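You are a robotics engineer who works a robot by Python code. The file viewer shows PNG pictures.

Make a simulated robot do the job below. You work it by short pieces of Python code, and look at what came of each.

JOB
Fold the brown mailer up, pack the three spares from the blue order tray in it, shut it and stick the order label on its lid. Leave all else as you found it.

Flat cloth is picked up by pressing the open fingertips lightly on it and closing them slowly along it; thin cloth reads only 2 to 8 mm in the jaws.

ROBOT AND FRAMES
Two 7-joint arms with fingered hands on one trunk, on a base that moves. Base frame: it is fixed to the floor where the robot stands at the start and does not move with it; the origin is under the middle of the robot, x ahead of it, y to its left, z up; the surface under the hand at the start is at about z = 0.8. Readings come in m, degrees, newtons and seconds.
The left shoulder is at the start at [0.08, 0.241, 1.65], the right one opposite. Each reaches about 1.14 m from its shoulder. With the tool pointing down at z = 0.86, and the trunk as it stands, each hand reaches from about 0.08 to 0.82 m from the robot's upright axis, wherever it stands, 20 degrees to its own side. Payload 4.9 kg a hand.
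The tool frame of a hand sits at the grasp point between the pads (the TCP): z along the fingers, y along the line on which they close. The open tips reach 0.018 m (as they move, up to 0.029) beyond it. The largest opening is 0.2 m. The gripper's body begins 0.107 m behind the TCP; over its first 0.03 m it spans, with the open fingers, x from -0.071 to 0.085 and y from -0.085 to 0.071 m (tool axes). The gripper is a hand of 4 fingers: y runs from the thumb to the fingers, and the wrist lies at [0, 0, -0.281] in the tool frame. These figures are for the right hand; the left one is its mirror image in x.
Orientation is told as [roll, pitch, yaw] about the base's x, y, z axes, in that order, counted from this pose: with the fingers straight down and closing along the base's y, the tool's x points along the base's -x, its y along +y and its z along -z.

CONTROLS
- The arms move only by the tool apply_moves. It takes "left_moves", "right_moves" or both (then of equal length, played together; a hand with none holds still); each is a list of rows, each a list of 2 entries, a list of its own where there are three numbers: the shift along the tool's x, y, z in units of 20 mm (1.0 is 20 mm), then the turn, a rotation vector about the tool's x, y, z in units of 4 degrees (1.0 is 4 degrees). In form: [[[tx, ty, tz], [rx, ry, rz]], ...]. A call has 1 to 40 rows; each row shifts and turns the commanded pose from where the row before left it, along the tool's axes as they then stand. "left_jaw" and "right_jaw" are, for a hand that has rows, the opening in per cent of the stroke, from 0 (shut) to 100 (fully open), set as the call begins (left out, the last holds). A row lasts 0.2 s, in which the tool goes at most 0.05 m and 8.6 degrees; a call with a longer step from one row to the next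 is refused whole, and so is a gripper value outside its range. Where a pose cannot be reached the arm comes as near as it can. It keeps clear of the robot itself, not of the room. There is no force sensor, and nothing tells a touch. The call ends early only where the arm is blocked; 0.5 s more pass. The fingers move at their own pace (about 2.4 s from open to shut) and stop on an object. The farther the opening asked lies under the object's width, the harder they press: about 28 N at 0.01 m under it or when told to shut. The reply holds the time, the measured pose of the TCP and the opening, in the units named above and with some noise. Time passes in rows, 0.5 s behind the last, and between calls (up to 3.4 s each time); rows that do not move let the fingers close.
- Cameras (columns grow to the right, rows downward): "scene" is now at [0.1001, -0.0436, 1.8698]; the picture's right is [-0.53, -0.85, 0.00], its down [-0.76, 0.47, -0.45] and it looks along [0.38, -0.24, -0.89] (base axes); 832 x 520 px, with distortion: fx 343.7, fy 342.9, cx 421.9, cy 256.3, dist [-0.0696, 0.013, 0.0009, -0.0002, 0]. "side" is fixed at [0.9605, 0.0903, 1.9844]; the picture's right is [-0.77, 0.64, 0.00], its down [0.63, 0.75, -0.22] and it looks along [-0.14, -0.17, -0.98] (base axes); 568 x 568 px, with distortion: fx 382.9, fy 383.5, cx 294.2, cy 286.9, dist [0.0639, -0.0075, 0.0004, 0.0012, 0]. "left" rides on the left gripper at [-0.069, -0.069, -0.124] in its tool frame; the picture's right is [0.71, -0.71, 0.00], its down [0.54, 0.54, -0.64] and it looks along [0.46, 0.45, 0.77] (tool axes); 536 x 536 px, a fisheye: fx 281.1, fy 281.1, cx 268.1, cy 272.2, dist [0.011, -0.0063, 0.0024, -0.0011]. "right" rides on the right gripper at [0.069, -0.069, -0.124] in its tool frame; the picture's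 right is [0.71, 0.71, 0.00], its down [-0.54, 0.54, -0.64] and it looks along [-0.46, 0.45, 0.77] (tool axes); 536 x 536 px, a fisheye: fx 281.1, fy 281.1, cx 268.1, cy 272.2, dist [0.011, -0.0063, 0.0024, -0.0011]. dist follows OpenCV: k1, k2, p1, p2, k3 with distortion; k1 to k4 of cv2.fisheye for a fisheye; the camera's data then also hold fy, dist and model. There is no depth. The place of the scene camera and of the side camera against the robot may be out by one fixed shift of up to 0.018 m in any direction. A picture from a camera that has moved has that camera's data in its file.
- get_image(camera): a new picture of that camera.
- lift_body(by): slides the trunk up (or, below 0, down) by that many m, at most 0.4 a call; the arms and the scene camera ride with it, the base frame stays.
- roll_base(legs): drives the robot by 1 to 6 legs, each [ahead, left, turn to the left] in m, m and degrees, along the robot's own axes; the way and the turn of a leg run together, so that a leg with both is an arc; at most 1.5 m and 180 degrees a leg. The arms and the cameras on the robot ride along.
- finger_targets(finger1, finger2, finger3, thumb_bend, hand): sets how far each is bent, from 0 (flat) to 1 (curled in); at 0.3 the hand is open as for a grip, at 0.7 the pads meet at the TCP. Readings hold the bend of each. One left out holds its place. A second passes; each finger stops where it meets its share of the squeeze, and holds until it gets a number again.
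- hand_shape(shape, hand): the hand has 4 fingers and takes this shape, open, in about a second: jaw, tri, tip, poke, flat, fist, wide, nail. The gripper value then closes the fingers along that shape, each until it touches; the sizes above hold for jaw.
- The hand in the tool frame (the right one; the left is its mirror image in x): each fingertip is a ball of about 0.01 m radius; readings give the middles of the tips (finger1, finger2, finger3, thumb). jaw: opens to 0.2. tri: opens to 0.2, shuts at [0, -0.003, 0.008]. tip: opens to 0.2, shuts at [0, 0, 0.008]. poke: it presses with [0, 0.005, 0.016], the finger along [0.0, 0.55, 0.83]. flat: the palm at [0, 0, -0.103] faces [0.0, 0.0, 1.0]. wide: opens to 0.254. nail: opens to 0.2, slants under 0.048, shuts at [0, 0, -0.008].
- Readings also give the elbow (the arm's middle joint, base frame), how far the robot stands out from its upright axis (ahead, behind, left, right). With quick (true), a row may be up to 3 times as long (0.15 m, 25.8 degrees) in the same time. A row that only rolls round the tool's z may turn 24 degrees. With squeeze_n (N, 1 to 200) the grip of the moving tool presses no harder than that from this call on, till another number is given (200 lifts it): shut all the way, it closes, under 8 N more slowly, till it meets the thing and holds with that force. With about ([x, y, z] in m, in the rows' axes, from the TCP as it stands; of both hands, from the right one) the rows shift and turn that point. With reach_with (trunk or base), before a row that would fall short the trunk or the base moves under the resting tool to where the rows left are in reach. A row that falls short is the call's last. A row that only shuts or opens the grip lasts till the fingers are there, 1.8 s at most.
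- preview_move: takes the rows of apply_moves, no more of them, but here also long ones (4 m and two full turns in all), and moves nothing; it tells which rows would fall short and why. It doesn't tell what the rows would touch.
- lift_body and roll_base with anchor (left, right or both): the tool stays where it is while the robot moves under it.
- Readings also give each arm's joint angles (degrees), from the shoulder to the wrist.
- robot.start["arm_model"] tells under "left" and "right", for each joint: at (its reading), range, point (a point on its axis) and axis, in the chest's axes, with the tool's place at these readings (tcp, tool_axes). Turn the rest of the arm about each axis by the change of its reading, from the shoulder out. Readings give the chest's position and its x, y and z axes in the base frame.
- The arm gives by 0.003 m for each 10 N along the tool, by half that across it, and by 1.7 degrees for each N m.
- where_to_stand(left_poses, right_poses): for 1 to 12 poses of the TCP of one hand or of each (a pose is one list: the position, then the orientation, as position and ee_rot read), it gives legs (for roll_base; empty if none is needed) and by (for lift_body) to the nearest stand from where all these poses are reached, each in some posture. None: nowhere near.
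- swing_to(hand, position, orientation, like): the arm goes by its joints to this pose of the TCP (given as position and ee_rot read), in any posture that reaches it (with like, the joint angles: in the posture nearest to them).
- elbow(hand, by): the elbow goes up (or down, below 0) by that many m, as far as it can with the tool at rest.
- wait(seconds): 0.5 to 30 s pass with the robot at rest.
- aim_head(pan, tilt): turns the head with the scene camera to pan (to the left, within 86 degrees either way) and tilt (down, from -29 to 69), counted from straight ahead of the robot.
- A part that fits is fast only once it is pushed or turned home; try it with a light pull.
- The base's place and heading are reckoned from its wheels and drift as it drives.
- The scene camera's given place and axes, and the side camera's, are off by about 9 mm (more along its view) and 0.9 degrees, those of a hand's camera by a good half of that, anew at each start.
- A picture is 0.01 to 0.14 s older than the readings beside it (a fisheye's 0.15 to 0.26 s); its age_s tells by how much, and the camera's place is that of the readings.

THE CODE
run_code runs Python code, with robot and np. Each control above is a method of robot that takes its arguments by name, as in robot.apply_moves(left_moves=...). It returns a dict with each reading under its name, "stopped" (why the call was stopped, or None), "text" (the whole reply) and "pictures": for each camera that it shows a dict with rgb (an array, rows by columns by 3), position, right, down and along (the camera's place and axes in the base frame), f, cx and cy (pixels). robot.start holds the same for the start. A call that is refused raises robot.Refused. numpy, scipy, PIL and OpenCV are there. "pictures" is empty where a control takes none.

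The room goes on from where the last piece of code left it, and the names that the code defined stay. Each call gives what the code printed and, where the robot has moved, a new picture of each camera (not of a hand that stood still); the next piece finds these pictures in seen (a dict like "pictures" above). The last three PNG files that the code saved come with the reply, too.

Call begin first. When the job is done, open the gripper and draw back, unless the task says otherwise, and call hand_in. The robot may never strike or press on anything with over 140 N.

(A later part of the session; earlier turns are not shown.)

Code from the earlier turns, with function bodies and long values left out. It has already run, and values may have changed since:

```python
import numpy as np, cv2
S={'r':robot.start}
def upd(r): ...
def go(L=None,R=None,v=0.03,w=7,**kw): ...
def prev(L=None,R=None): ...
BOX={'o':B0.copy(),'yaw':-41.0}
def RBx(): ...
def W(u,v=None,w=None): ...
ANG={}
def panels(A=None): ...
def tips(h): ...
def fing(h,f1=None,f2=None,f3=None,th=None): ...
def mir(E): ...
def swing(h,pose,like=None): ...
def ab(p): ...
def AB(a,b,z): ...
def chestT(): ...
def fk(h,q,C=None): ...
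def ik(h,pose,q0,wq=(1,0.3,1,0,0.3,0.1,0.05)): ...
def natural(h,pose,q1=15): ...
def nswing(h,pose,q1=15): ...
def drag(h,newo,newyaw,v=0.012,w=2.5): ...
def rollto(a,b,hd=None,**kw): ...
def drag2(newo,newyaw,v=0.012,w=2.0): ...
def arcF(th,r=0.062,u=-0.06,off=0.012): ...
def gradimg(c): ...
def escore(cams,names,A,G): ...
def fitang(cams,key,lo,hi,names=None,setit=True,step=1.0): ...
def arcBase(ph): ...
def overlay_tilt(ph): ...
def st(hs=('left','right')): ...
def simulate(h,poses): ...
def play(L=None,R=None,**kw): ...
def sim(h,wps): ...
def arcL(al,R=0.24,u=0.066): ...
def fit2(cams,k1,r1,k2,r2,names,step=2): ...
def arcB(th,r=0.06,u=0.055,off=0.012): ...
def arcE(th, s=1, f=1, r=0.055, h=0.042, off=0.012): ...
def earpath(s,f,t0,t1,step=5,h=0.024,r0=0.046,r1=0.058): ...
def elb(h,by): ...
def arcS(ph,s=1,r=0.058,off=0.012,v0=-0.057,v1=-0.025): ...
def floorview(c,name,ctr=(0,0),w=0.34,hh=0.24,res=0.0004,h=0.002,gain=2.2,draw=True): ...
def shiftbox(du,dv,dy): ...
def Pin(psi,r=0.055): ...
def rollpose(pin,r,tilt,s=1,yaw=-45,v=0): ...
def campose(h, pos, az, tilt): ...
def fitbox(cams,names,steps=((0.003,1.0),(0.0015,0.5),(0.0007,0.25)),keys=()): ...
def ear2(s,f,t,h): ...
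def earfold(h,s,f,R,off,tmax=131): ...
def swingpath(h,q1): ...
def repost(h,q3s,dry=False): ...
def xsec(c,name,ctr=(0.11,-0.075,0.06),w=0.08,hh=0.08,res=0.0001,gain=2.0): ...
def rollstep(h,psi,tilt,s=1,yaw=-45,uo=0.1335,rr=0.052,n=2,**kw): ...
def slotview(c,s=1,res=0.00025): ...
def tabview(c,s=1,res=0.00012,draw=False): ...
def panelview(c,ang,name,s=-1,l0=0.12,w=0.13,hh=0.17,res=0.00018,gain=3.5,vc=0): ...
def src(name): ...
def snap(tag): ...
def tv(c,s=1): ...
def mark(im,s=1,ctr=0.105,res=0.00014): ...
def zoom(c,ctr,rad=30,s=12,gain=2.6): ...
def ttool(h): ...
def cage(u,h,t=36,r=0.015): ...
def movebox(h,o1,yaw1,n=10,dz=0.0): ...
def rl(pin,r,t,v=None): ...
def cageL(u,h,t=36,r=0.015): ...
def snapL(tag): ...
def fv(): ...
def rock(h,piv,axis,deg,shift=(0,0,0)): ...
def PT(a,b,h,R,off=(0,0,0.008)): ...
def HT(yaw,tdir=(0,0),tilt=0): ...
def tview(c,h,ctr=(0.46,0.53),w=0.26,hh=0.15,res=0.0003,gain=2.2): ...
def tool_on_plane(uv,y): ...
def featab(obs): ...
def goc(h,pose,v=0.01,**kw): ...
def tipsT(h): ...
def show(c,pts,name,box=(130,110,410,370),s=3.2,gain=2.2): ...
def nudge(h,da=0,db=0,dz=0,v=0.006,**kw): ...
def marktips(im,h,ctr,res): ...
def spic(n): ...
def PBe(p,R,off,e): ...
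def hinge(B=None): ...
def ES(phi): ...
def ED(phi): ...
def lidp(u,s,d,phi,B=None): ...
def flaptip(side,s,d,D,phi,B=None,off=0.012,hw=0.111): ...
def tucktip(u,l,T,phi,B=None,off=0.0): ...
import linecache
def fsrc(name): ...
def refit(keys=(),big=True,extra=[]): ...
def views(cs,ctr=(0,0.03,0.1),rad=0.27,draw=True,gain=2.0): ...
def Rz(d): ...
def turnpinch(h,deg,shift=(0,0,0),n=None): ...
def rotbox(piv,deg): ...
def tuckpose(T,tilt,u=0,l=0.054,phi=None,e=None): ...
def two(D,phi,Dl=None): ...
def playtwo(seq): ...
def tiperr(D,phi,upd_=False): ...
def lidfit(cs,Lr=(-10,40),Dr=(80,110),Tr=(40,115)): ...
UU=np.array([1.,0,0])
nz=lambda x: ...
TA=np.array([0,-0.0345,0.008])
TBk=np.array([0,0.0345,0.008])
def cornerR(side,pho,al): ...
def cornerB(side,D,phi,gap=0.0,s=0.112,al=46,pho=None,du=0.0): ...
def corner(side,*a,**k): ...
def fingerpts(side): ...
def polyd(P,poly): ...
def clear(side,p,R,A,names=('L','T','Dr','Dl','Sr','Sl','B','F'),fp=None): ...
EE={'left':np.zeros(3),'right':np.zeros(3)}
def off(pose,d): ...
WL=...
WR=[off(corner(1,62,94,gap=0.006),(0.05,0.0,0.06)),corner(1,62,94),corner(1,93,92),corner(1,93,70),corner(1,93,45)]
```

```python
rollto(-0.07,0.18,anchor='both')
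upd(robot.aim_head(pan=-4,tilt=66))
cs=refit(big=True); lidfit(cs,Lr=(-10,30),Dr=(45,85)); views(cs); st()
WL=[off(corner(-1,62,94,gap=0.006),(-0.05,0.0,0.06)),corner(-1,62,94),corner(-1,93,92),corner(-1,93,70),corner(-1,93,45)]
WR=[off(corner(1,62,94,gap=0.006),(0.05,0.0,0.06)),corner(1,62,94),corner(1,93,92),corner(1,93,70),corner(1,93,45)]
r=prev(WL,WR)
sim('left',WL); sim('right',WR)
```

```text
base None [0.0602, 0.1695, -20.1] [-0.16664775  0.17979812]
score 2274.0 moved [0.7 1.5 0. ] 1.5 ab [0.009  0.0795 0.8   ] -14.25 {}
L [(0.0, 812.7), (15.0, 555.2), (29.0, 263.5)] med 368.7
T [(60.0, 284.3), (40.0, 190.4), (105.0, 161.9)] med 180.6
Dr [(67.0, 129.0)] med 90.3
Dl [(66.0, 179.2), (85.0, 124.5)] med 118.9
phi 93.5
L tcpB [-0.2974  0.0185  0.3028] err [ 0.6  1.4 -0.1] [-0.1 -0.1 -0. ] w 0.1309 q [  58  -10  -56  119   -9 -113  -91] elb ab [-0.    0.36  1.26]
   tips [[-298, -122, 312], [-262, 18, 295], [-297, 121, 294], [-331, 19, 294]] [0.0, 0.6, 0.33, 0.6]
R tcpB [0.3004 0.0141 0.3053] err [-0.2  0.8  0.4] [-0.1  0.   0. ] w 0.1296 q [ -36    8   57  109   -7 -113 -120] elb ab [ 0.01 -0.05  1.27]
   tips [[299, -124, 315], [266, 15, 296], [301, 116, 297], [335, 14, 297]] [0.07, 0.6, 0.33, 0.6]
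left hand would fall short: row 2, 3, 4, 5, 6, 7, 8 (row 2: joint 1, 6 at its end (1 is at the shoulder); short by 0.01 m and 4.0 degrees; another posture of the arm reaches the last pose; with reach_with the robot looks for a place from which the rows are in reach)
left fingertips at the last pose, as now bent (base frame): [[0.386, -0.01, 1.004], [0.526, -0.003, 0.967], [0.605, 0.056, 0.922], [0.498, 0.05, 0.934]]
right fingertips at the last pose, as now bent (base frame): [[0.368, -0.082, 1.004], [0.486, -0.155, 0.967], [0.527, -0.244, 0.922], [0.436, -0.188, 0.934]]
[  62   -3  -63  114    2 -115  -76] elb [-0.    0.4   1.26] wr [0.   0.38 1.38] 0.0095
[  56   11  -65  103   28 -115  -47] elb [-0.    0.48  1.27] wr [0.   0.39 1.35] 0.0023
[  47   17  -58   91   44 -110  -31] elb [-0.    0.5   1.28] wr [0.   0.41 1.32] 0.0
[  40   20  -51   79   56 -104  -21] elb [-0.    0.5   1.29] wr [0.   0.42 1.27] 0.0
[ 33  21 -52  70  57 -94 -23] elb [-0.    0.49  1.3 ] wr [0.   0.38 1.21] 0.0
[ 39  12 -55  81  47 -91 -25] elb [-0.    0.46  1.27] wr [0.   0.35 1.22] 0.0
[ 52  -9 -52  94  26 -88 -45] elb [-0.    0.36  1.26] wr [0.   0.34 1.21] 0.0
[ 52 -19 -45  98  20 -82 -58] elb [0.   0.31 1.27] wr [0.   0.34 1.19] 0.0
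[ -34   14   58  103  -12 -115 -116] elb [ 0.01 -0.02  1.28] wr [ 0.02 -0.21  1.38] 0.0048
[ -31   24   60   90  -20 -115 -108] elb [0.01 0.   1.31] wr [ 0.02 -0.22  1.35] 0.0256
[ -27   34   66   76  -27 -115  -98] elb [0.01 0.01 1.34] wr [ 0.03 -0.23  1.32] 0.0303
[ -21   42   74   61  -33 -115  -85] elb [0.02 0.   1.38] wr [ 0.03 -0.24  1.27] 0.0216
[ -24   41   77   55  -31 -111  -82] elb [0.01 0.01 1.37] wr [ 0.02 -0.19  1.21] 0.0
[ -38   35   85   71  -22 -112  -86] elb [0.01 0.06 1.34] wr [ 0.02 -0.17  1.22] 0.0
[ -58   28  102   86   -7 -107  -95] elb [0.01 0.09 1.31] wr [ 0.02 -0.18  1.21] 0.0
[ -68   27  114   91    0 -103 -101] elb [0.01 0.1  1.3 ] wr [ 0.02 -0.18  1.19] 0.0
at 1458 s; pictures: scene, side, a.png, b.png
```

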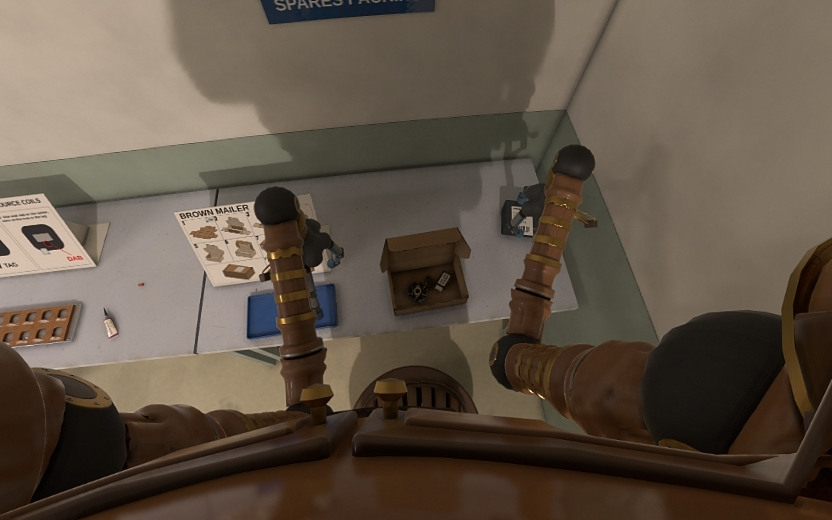

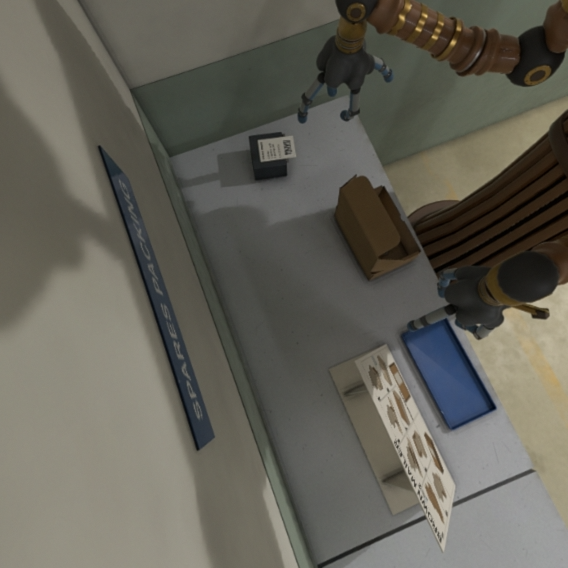

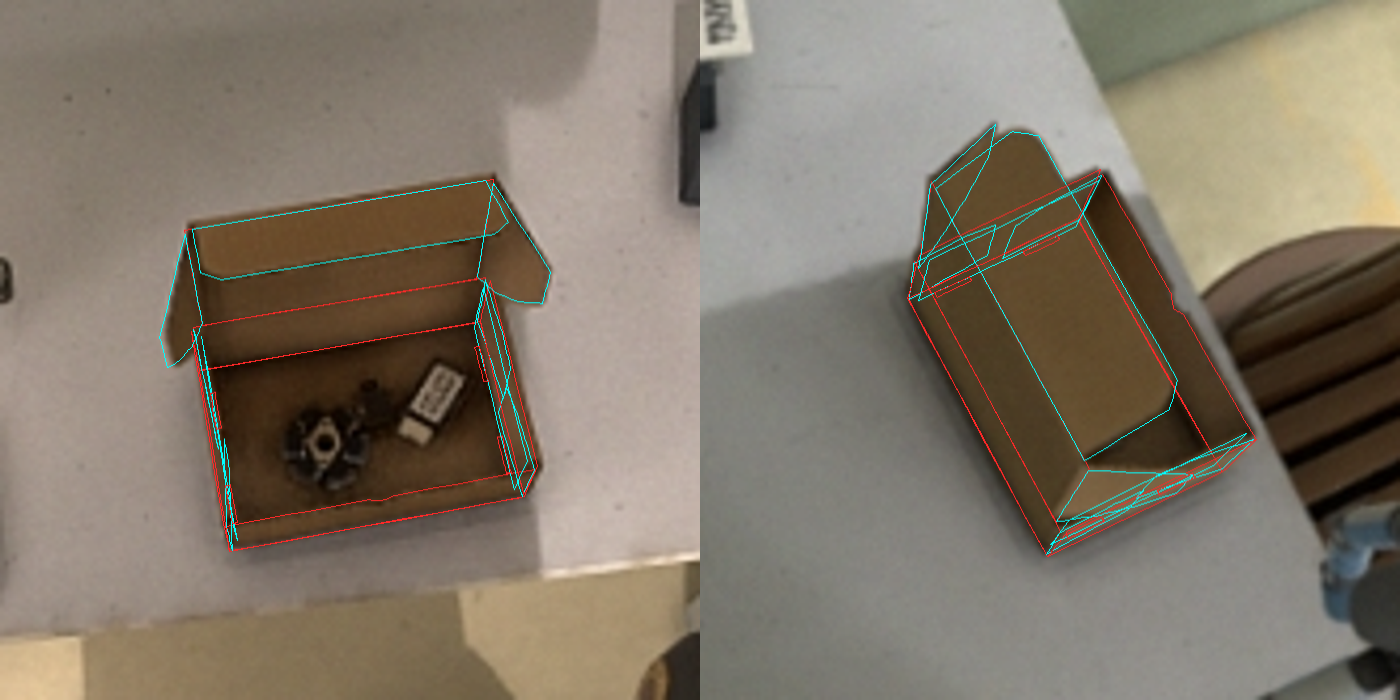

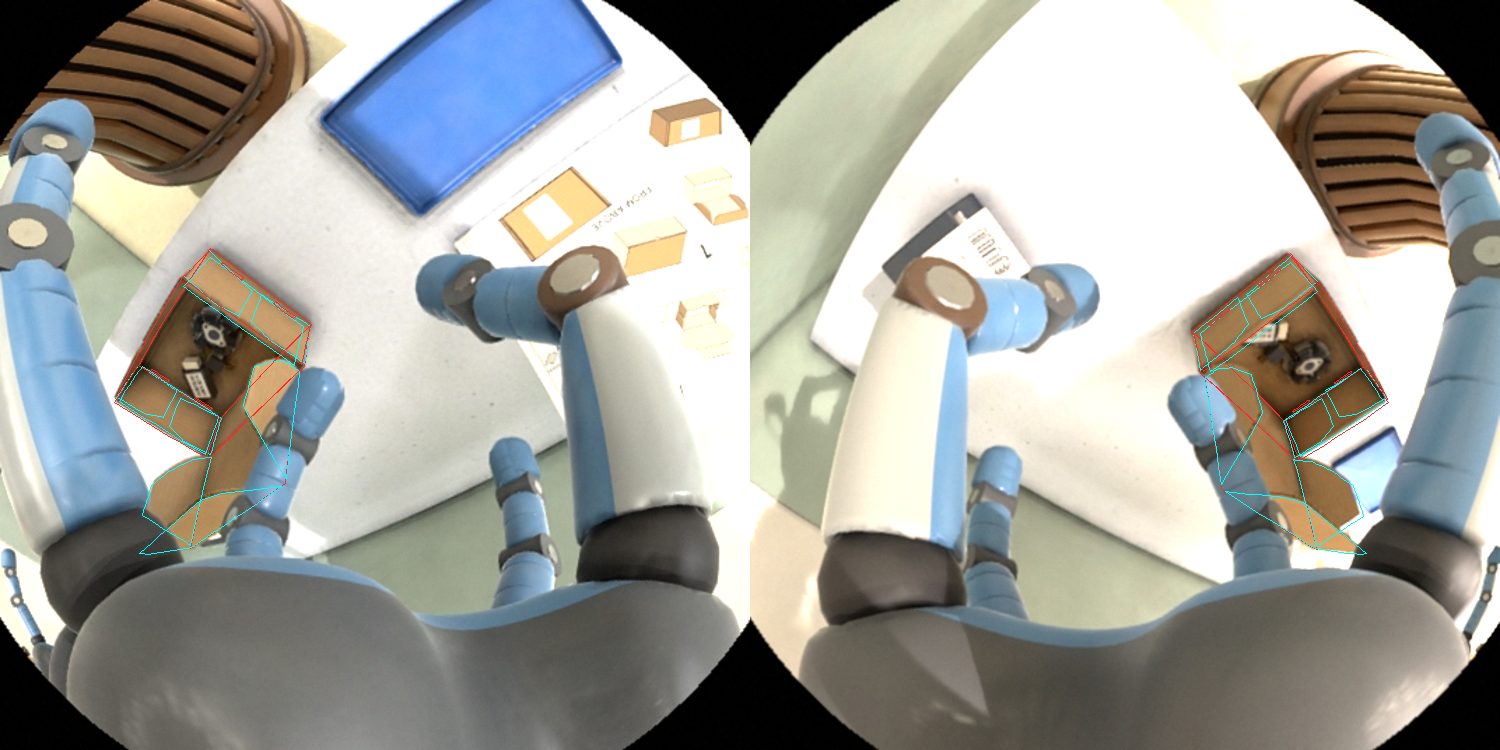

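```python
fsrc('AB'); fsrc('ab')
import re
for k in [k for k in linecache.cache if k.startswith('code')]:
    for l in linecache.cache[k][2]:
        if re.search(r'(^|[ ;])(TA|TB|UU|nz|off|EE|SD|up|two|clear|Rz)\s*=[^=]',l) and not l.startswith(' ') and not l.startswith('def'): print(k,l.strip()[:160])
```

```text
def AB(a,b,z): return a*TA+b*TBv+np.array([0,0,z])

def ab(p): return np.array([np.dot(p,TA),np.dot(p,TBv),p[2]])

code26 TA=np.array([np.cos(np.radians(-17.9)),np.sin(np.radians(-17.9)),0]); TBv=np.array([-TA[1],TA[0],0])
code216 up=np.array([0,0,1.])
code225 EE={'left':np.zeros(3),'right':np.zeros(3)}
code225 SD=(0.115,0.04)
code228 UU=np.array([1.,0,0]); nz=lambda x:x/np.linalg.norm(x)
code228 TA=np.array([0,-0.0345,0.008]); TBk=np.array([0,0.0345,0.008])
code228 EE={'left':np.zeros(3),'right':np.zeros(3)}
at 1458 s; pictures: none, as the robot has not moved
```

```python
TA=np.array([np.cos(np.radians(-17.9)),np.sin(np.radians(-17.9)),0])
TIPA=np.array([0,-0.0345,0.008]); TIPB=np.array([0,0.0345,0.008])
def cornerB(side,D,phi,gap=0.0,s=0.112,al=46,pho=None,du=0.0):
    if pho is None: pho=62+0.65*(phi-62)
    R=cornerR(side,pho,al); ab_=R@(TIPB-TIPA)
    dA=-0.013-gap-ab_@ED(phi); sA=s-0.5*(ab_@ES(phi)); t=np.radians(D)
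    A=lidp(side*(0.111+du+(0.014+dA*np.cos(t))/np.sin(t)),sA,dA,phi)
    return A-R@TIPA,R,A,A+ab_
print(ab(np.array(S['r']['robot x, y, heading'])),ab(BOX['o']))
rollto(-0.075,0.18,anchor='both')
upd(robot.aim_head(pan=-3,tilt=65))
cs=refit(big=True); lidfit(cs,Lr=(-10,30),Dr=(45,85)); views(cs); st()
WL=[off(corner(-1,66,94,gap=0.006),(-0.05,0.0,0.06)),corner(-1,66,94),corner(-1,93,92),corner(-1,93,70),corner(-1,93,45)]
WR=[off(corner(1,66,94,gap=0.006),(0.05,0.0,0.06)),corner(1,66,94),corner(1,93,92),corner(1,93,70),corner(1,93,45)]
r=prev(WL,WR)
sim('left',WL); sim('right',WR)
```

```text
[ 5.15830073e-03  1.79893279e-01 -2.01000000e+01] [0.4896912  0.07946268 0.8       ]
base None [-0.0199, 0.1973, -20.0] [-0.07957819  0.18163318]
score 2200.8 moved [-2.2  1.5  0. ] 0.0 ab [0.491  0.0818 0.8   ] -14.25 {}
L [(0.0, 771.4), (15.0, 443.4)] med 344.9
T [(61.0, 264.9), (40.0, 194.4), (107.0, 148.6)] med 166.4
Dr [(67.0, 114.6), (76.0, 92.6)] med 88.8
Dl [(67.0, 165.7)] med 118.2
phi 93.5
L tcpB [-0.2975  0.0158  0.303 ] err [-0.1 -0.3  0.3] [0. 0. 0.] w 0.1309 q [  52    9  -61  108    8 -112  -74] elb ab [0.09 0.47 1.27]
   tips [[-298, -125, 313], [-263, 15, 295], [-297, 118, 294], [-331, 16, 295]] [0.0, 0.6, 0.33, 0.6]
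R tcpB [0.2996 0.0107 0.3042] err [-0.1 -0.5  0.3] [0. 0. 0.] w 0.1296 q [ -27   20   53   97  -17 -108 -125] elb ab [ 0.17 -0.02  1.29]
   tips [[298, -128, 314], [265, 12, 295], [300, 113, 296], [334, 11, 296]] [0.07, 0.6, 0.33, 0.6]
right hand would fall short: row 6 (row 6: the arm is stretched; short by 0.011 m and 0.0 degrees; another posture of the arm reaches the last pose; with reach_with the robot looks for a place from which the rows are in reach)
left fingertips at the last pose, as now bent (base frame): [[0.386, -0.008, 1.003], [0.526, -0.001, 0.967], [0.605, 0.058, 0.922], [0.498, 0.052, 0.934]]
right fingertips at the last pose, as now bent (base frame): [[0.369, -0.081, 1.005], [0.488, -0.154, 0.968], [0.529, -0.243, 0.923], [0.437, -0.188, 0.934]]
[  47   15  -58  102   19 -113  -61] elb [0.13 0.49 1.28] wr [0.52 0.38 1.38] 0.0
[  37   21  -50   89   34 -111  -45] elb [0.18 0.5  1.3 ] wr [0.58 0.39 1.35] 0.0
[  29   26  -42   76   46 -106  -34] elb [0.22 0.5  1.32] wr [0.63 0.41 1.32] 0.0
[  23   30  -36   62   56 -101  -26] elb [0.25 0.49 1.33] wr [0.66 0.42 1.27] 0.0
[ 15  32 -36  50  58 -91 -29] elb [0.27 0.46 1.34] wr [0.66 0.37 1.21] 0.0
[ 20  22 -39  66  51 -88 -27] elb [0.21 0.46 1.3 ] wr [0.6  0.35 1.22] 0.0
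[ 29   7 -41  83  37 -81 -36] elb [0.1  0.43 1.26] wr [0.5  0.34 1.21] 0.0
[ 33  -2 -40  88  31 -76 -44] elb [0.04 0.41 1.26] wr [0.44 0.34 1.19] 0.0
[ -26   25   53   90  -21 -111 -119] elb [ 0.2  -0.01  1.31] wr [ 0.55 -0.21  1.38] 0.0
[ -22   34   55   75  -26 -114 -107] elb [ 0.26 -0.    1.35] wr [ 0.62 -0.21  1.36] 0.0
[ -16   43   59   57  -29 -114  -92] elb [ 0.31 -0.02  1.39] wr [ 0.67 -0.22  1.32] 0.0
[  -5   51   63   33  -31 -109  -74] elb [ 0.35 -0.08  1.44] wr [ 0.7  -0.23  1.27] 0.0
[  3  53  61   9 -32 -93 -67] elb [ 0.36 -0.13  1.45] wr [ 0.69 -0.18  1.21] 0.001
[  89  124   -6    2 -100  -10    8] elb [-0.01 -0.41  1.99] wr [-0.01 -0.77  2.2 ] 1.7881
[  -1  113  -96    2 -164 -100   68] elb [ 0.41 -0.02  1.88] wr [ 0.79 -0.05  2.04] 1.1327
[ -46   68 -141    2 -164 -115   23] elb [0.26 0.24 1.51] wr [0.56 0.5  1.38] 0.6739
at 1462 s; pictures: scene, side, a.png, b.png
```

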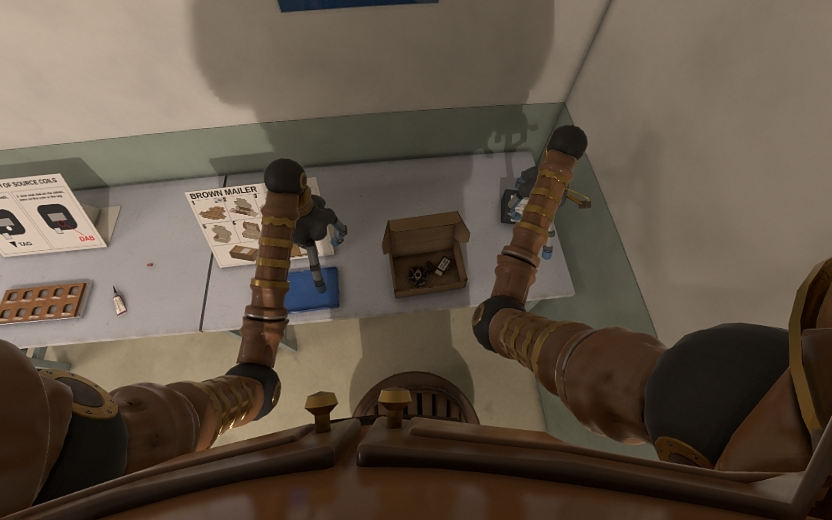

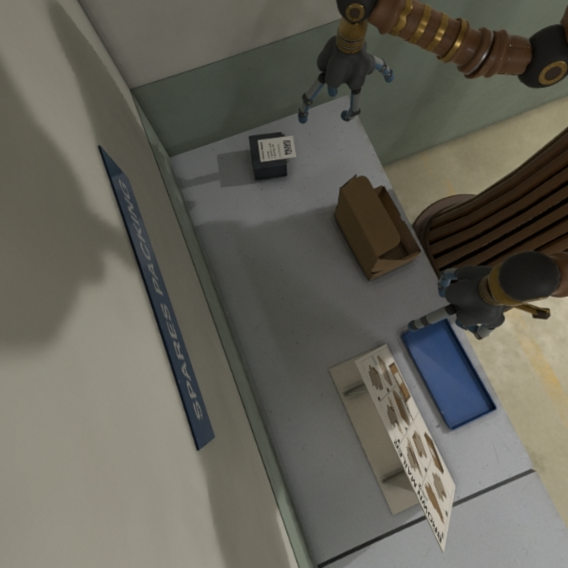

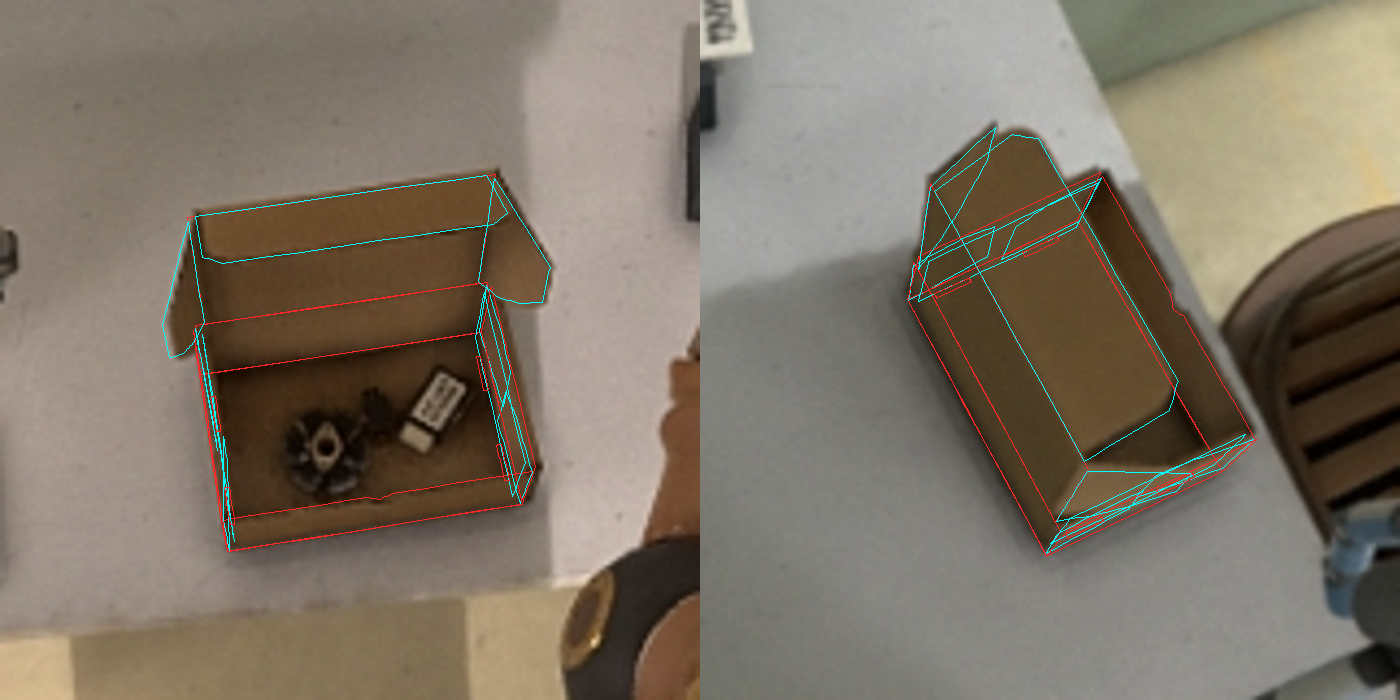

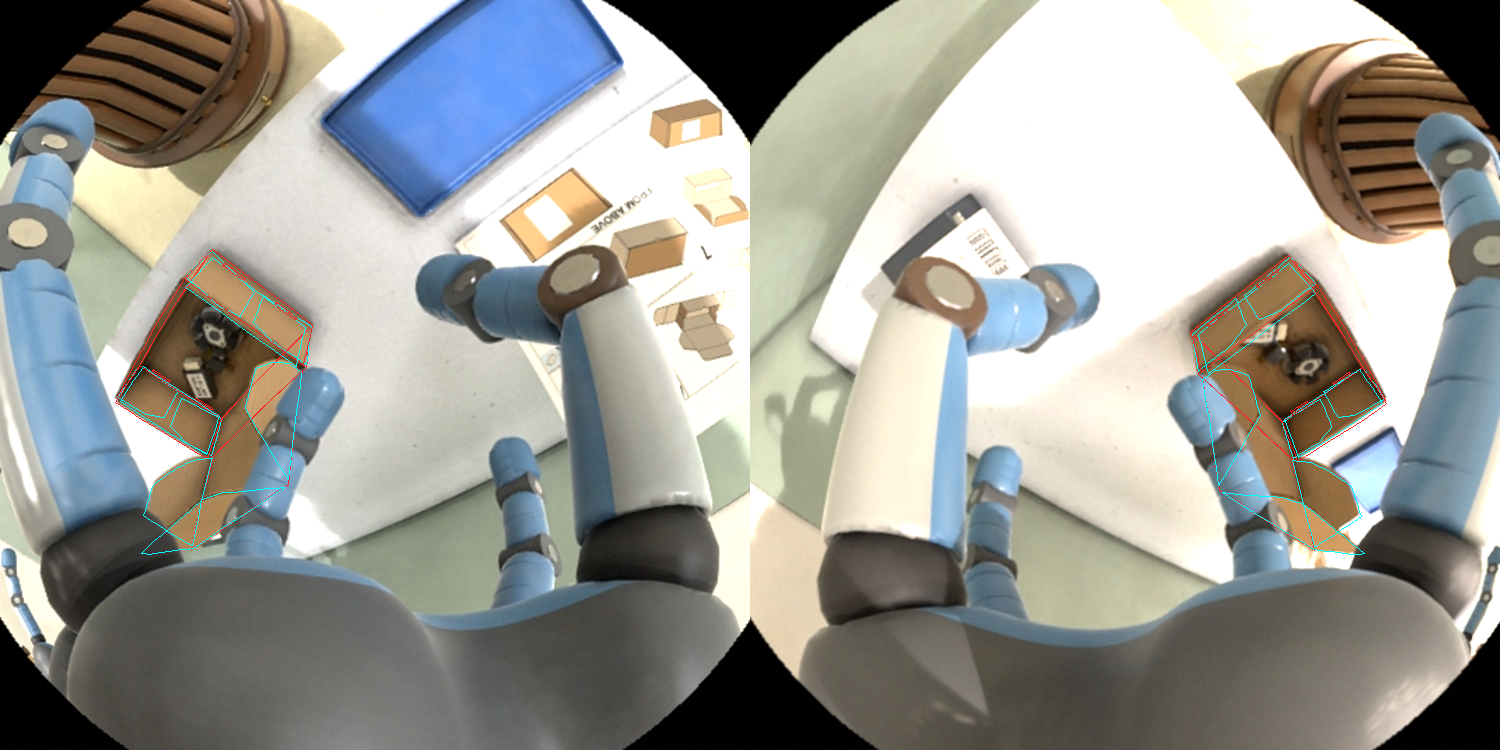

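```python
rollto(-0.05,0.17,anchor='both')
def cornerB(side,D,phi,gap=0.0,s=0.112,al=46,pho=None,du=0.0):
    if pho is None: pho=62+0.45*(phi-62)
    R=cornerR(side,pho,al); ab_=R@(TIPB-TIPA)
    dA=-0.013-gap-ab_@ED(phi); sA=s-0.5*(ab_@ES(phi)); t=np.radians(D)
    A=lidp(side*(0.111+du+(0.014+dA*np.cos(t))/np.sin(t)),sA,dA,phi)
    return A-R@TIPA,R,A,A+ab_
for D,phi in ((66,94),(93,90),(93,75),(93,60),(93,48),(93,38)):
    p,R,A,Bk=cornerB(1,D,phi); print(D,phi,np.round(A,3),np.round(Bk,3),np.round(R[:,2],2),clear(1,p,R,{'L':93.5-phi,'Dr':D,'Dl':D,'T':60}))
cs=refit(big=False)
WL=[off(corner(-1,66,94,gap=0.006),(-0.06,0.0,0.03)),corner(-1,66,94,gap=0.006),corner(-1,93,92),corner(-1,93,70),corner(-1,93,45)]
WR=[off(corner(1,66,94,gap=0.006),(0.06,0.0,0.03)),corner(1,66,94,gap=0.006),corner(1,93,92),corner(1,93,70),corner(1,93,45)]
r=prev(WL,WR)
sim('left',WL); sim('right',WR)
```

```text
base None [0.0008, 0.181, -20.2] [-0.05487027  0.17248447]
66 94 [0.143 0.054 0.187] [0.098 0.105 0.2  ] [-0.55 -0.29 -0.78] {'B': ('L', 13), 'A': ('Dr', 14), 'f1': ('T', 27), 'f3': ('L', 86), 'cam': ('T', 115), 'palm': ('T', 87)}
93 90 [0.123 0.046 0.186] [0.078 0.097 0.2  ] [-0.55 -0.26 -0.79] {'B': ('L', 13), 'A': ('Dr', 14), 'f1': ('T', 28), 'f3': ('L', 70), 'cam': ('T', 99), 'palm': ('T', 77)}
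93 75 [0.123 0.018 0.176] [0.078 0.067 0.196] [-0.55 -0.17 -0.82] {'B': ('L', 13), 'A': ('Dr', 14), 'f1': ('T', 33), 'f3': ('Dr', 63), 'cam': ('T', 102), 'palm': ('T', 85)}
93 60 [ 0.123 -0.007  0.158] [0.078 0.039 0.184] [-0.55 -0.07 -0.83] {'B': ('L', 13), 'A': ('Dr', 14), 'f1': ('T', 39), 'f3': ('L', 56), 'cam': ('T', 107), 'palm': ('T', 91)}
93 48 [ 0.123 -0.022  0.141] [0.078 0.021 0.17 ] [-0.55  0.01 -0.84] {'B': ('L', 13), 'A': ('Dr', 14), 'f1': ('T', 46), 'f3': ('Sr', 51), 'cam': ('T', 113), 'palm': ('L', 95)}
93 38 [ 0.123 -0.033  0.123] [0.078 0.008 0.156] [-0.55  0.07 -0.83] {'B': ('L', 13), 'A': ('Dr', 14), 'f1': ('T', 53), 'f3': ('Sr', 45), 'cam': ('T', 118), 'palm': ('L', 96)}
score 2218.3 moved [0. 0. 0.] -0.5 ab [0.491  0.0818 0.8   ] -14.75 {}
every row is in reach
left fingertips at the last pose, as now bent (base frame): [[0.391, -0.009, 1.011], [0.529, -0.003, 0.967], [0.605, 0.056, 0.918], [0.499, 0.051, 0.936]]
right fingertips at the last pose, as now bent (base frame): [[0.372, -0.08, 1.011], [0.488, -0.153, 0.966], [0.525, -0.242, 0.918], [0.435, -0.186, 0.936]]
[  54   10  -60  106   15 -114  -65] elb [0.12 0.46 1.27] wr [0.52 0.39 1.37] 0.0
[  43   17  -53   92   33 -109  -46] elb [0.18 0.49 1.28] wr [0.58 0.4  1.33] 0.0
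[  35   22  -46   77   47 -101  -34] elb [0.22 0.49 1.3 ] wr [0.62 0.42 1.28] 0.0
[ 28  24 -43  67  54 -94 -29] elb [0.24 0.48 1.31] wr [0.64 0.4  1.24] 0.0
[ 24  23 -44  66  54 -89 -27] elb [0.24 0.46 1.31] wr [0.63 0.35 1.22] 0.0
[ 33  10 -46  82  42 -87 -32] elb [0.15 0.44 1.27] wr [0.55 0.35 1.22] 0.0
[ 40  -4 -45  90  30 -81 -45] elb [0.05 0.39 1.26] wr [0.46 0.34 1.19] 0.0
[ 40  -4 -45  90  30 -81 -45] elb [0.05 0.39 1.26] wr [0.46 0.34 1.19] 0.0
[ -29   21   54   95  -16 -113 -116] elb [ 0.2  -0.02  1.29] wr [ 0.55 -0.22  1.37] 0.0
[ -25   30   57   79  -20 -114 -103] elb [ 0.26 -0.01  1.33] wr [ 0.61 -0.22  1.33] 0.0
[ -18   39   62   61  -22 -113  -89] elb [ 0.31 -0.02  1.37] wr [ 0.66 -0.24  1.28] 0.0
[ -16   42   66   49  -22 -108  -79] elb [ 0.33 -0.03  1.38] wr [ 0.67 -0.21  1.24] 0.0
[ -24   39   69   54  -18 -107  -77] elb [0.31 0.   1.37] wr [ 0.66 -0.17  1.22] 0.0
[ -39   30   77   73   -7 -108  -83] elb [0.23 0.03 1.32] wr [ 0.57 -0.17  1.22] 0.0
[ -57   20   91   82    7 -101  -87] elb [0.14 0.03 1.29] wr [ 0.49 -0.18  1.19] 0.0
[ -57   20   91   82    7 -101  -87] elb [0.14 0.03 1.29] wr [ 0.49 -0.18  1.19] 0.0
at 1464 s; pictures: scene, side
```

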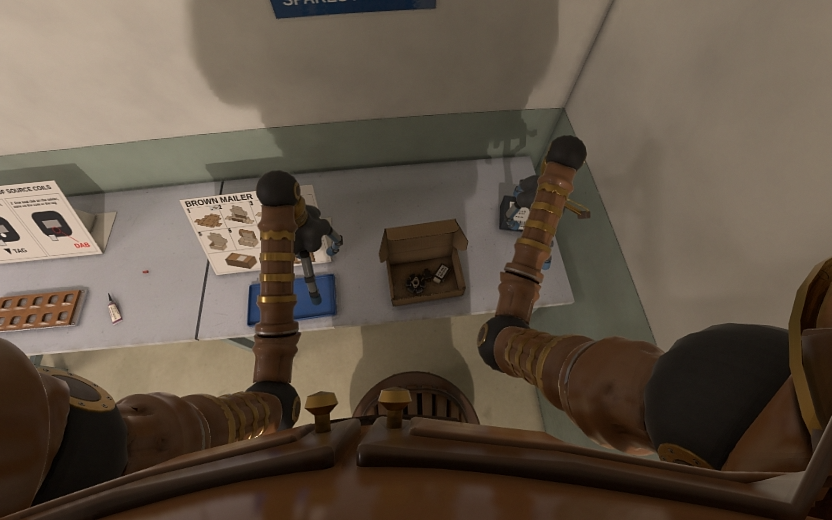

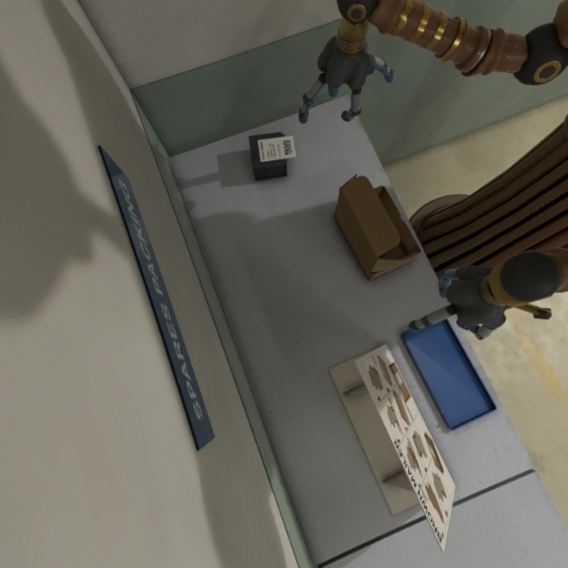

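```python
go(L=[WL[0]],R=[WR[0]],v=0.02,w=6)
go(L=[corner(-1,66,94,gap=0.006,du=0.012)],R=[corner(1,66,94,gap=0.006,du=0.012)],v=0.012)
def cerr(D,phi,upd_=False,gain=1.0,**k):
    for h,sg in (('left',-1),('right',1)):
        p,R,A,Bk=cornerB(sg,D,phi,**k); t=tips(h); eA=A-t[3]; eB=Bk-t[1]
        print(h,'A',np.round(t[3]*1000,1),'want-is',np.round(eA*1000,1),'B',np.round(t[1]*1000,1),np.round(eB*1000,1))
        if upd_: EE[h]=EE[h]+gain*RBx()@np.array([eA[0],eB[1],eB[2]])
cs=refit(big=False); lidfit(cs,Lr=(-10,30),Dr=(45,85)); views(cs); cerr(66,94,gap=0.006,du=0.012); st()
```

```text
score 2008.9 moved [ 3.  -3.7  0. ] 0.75 ab [0.4875 0.0785 0.8   ] -14.0 {}
L [(-2.0, 806.5), (16.0, 267.6), (25.0, 249.4)] med 247.5
T [(68.0, 323.5), (83.0, 231.7), (43.0, 227.9)] med 214.8
Dr [(72.0, 118.7), (45.0, 83.2)] med 89.0
Dl [(65.0, 151.9), (72.0, 147.4), (85.0, 107.2)] med 102.7
phi 95.5
left A [-153.5   68.9  187.5] want-is [ 1.3 -8.8 -0.7] B [-108.4  118.7  200.6] [ 0.9 -7.4 -1.4]
right A [151.4  61.7 186.4] want-is [ 0.8 -1.5  0.4] B [107.3 113.5 197.7] [ 0.3 -2.3  1.5]
L tcpB [-0.1359  0.0958  0.2001] err [0.1 2.3 0.8] [ 0.2 -0.1 -0.3] w 0.131 q [ 24  24 -40  65  53 -92 -30] elb ab [0.24 0.47 1.31]
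   tips [[-69, 12, 291], [-108, 119, 201], [-184, 156, 133], [-153, 69, 187]] [0.0, 0.6, 0.33, 0.6]
R tcpB [0.1336 0.0898 0.1991] err [ 1.2 -0.2 -0.2] [-0.  -0.2 -0.2] w 0.1296 q [ -18   41   65   48  -20 -106  -78] elb ab [ 0.32 -0.03  1.38]
   tips [[64, 11, 289], [107, 114, 198], [184, 149, 132], [151, 62, 186]] [0.07, 0.6, 0.33, 0.6]
at 1469 s; pictures: scene, right, left, side, a.png, b.png
```

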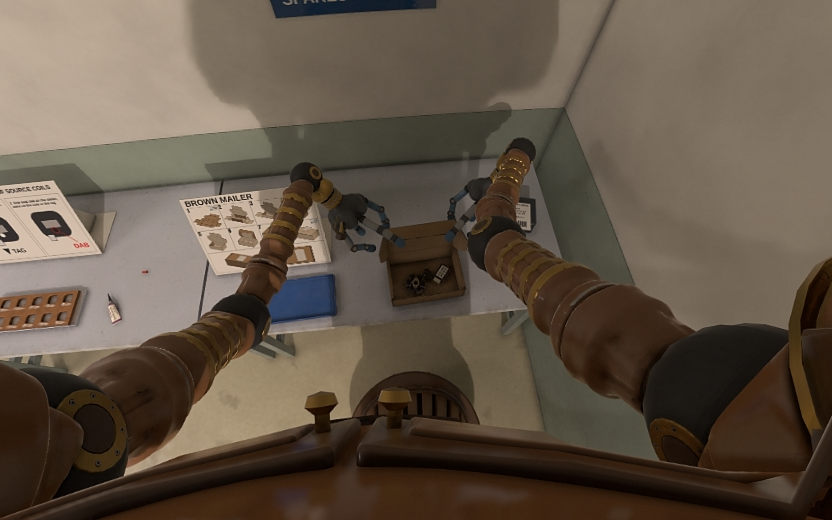

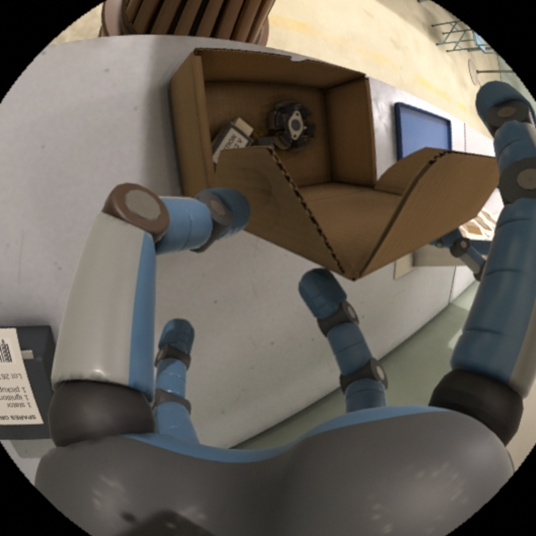

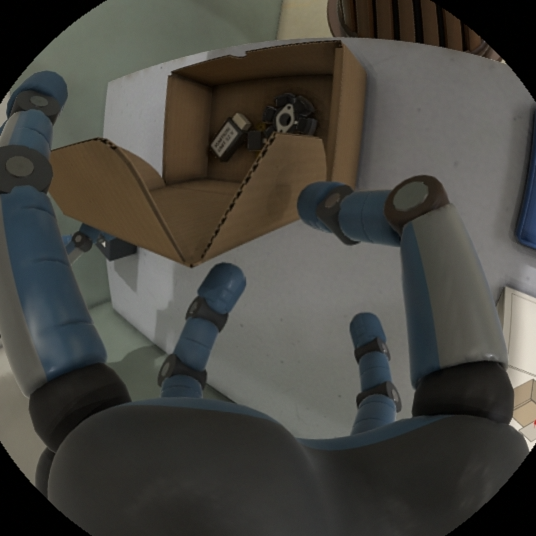

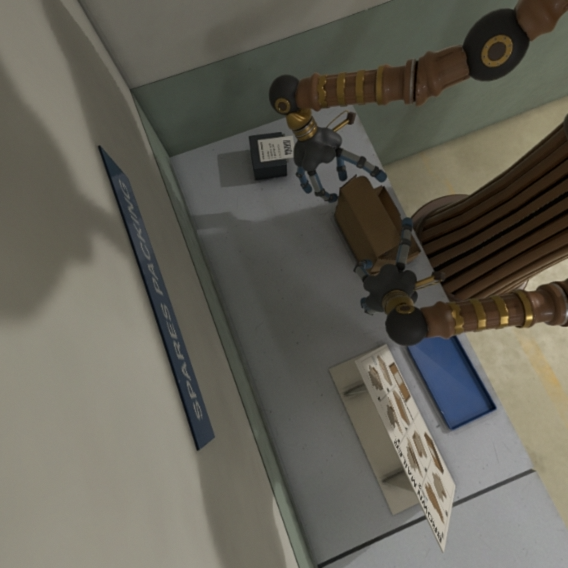

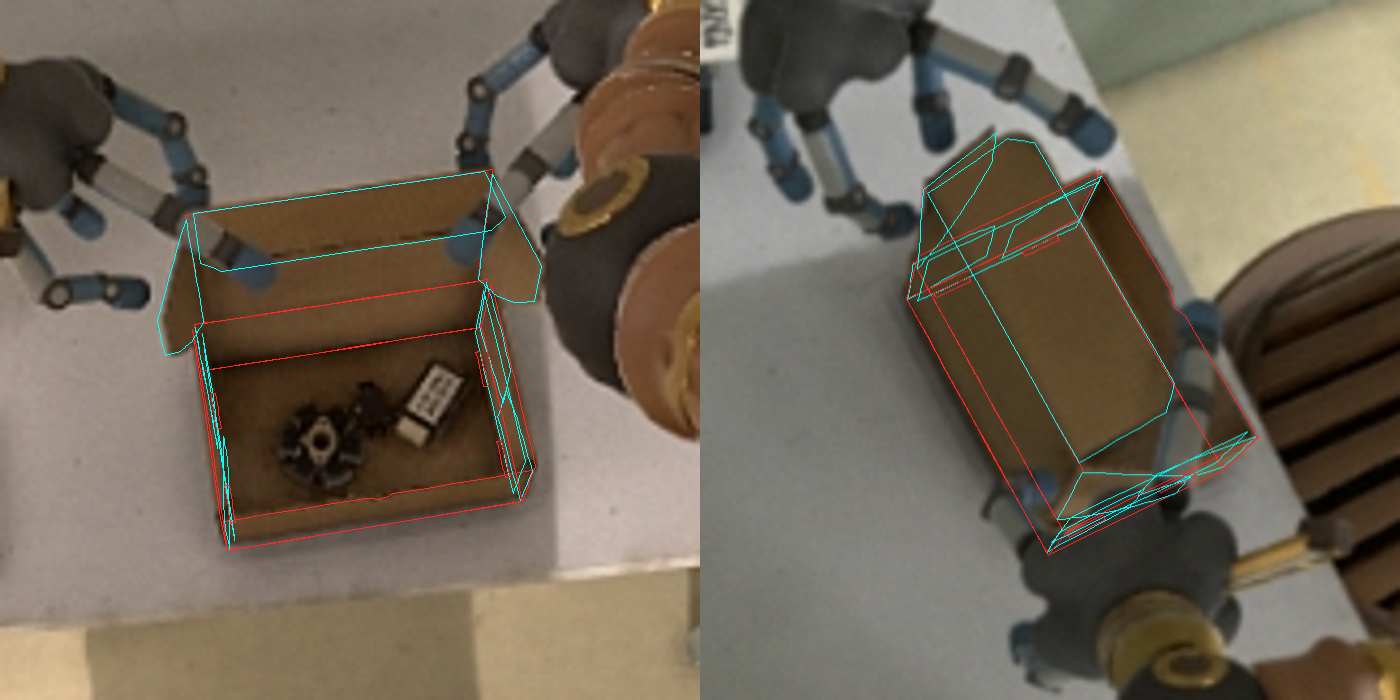

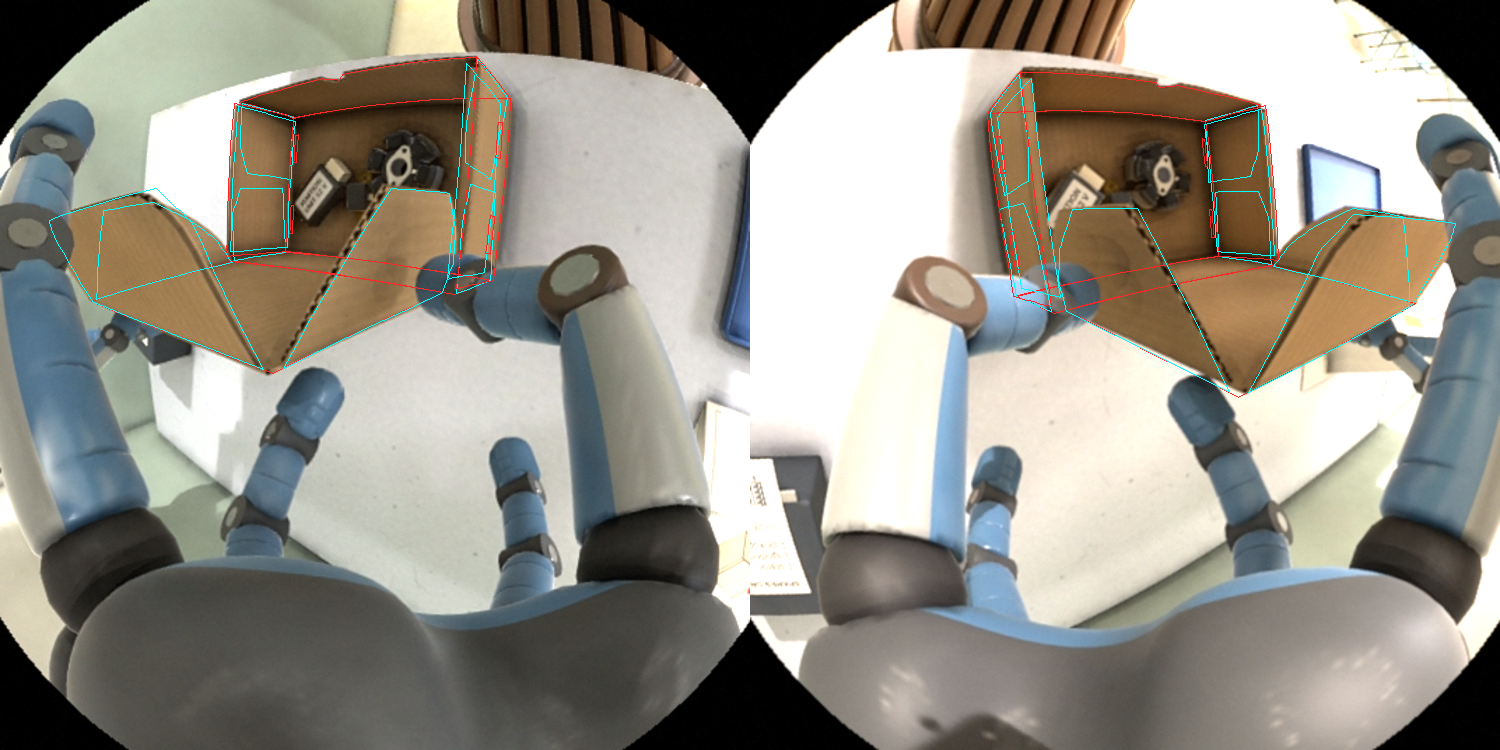

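```python
B0=dict(BOX); 
for h,c in (('left',cs[2]),('right',cs[3])):
    BOX.update(B0); fitbox([c],['base','F','B','Sr','Sl','Ir','Il','L'],steps=((0.0015,0.5),(0.0007,0.25)))
    A0=dict(ANG); fitang([c],'Dr' if h=='right' else 'Dl',50,85); fitang([c],'L',-8,8,['L','Dr','Dl'],step=0.5); ANG.update(A0)
BOX.update(B0)
```

```text
score 595.5 moved [-3.7  0.   0. ] 0.5 ab [0.4872 0.0822 0.8   ] -13.5 {}
Dl [(68.0, 43.3), (61.0, 41.5), (81.0, 29.0)] med 28.4
L [(-1.5, 140.8)] med 45.8
score 677.9 moved [ 0.7 -0.   0. ] -0.5 ab [0.4876 0.0779 0.8   ] -14.5 {}
Dr [(73.0, 35.1), (83.0, 26.9), (56.0, 24.3)] med 24.7
L [(-1.5, 152.6), (-8.0, 41.8)] med 53.8
at 1469 s; pictures: none, as the robot has not moved
```

```python
EE['left']=RBx()@np.array([-0.002,-0.002,0]); EE['right']=RBx()@np.array([0.0,0,0])
def playc(seq,**k):
    play(L=[corner(-1,*x[:2],**dict(k,**(x[2] if len(x)>2 else {}))) for x in seq],R=[corner(1,*x[:2],**dict(k,**(x[2] if len(x)>2 else {}))) for x in seq],tol=0.03)
playc([(66,94,{'gap':0.005,'du':0.008}),(66,94,{'gap':0.004,'du':0.004}),(66,94,{'gap':0.003})]+[(D,93,{'gap':0.002}) for D in (70,74,78,82,85,88)]+[(88,92),(88,90),(88,88)])
ANG['Dr']=ANG['Dl']=88; ANG['L']=5; ANG['T']=64
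def closefit(cs,Lr,Dr=(75,105)):
    fitang(cs,'L',Lr[0],Lr[1],['L','T','Dr','Dl'],step=0.5); fitang(cs,'T',50,80)
    fitang(cs,'Dr',*Dr); fitang(cs,'Dl',*Dr); print('phi',180-ANG['B']-ANG['L'])
cs=refit(big=False); closefit(cs,(-5,20)); views(cs); cerr(88,88)
```

```text
score 1805.8 moved [-0.8  0.8  0. ] 0.5 ab [0.4883 0.0794 0.8   ] -13.5 {}
L [(5.0, 840.2), (16.5, 350.9), (-5.0, 275.5)] med 343.0
T [(67.0, 321.8)] med 238.8
Dr [(97.0, 107.2), (105.0, 102.9), (83.0, 99.9)] med 95.7
Dl [(86.0, 146.1), (77.0, 129.8), (105.0, 96.6)] med 116.7
phi 88.5
left A [-126.5   39.8  185.3] want-is [ 0.2  2.5 -0.3] B [-81.   91.2 201. ] [-0.7  1.6 -1.2]
right A [127.8  39.3 184.7] want-is [-1.5  3.1  0.3] B [ 83.1  90.  198.3] [-1.4  2.8  1.5]
at 1473 s; pictures: scene, right, left, side, a.png, b.png
```

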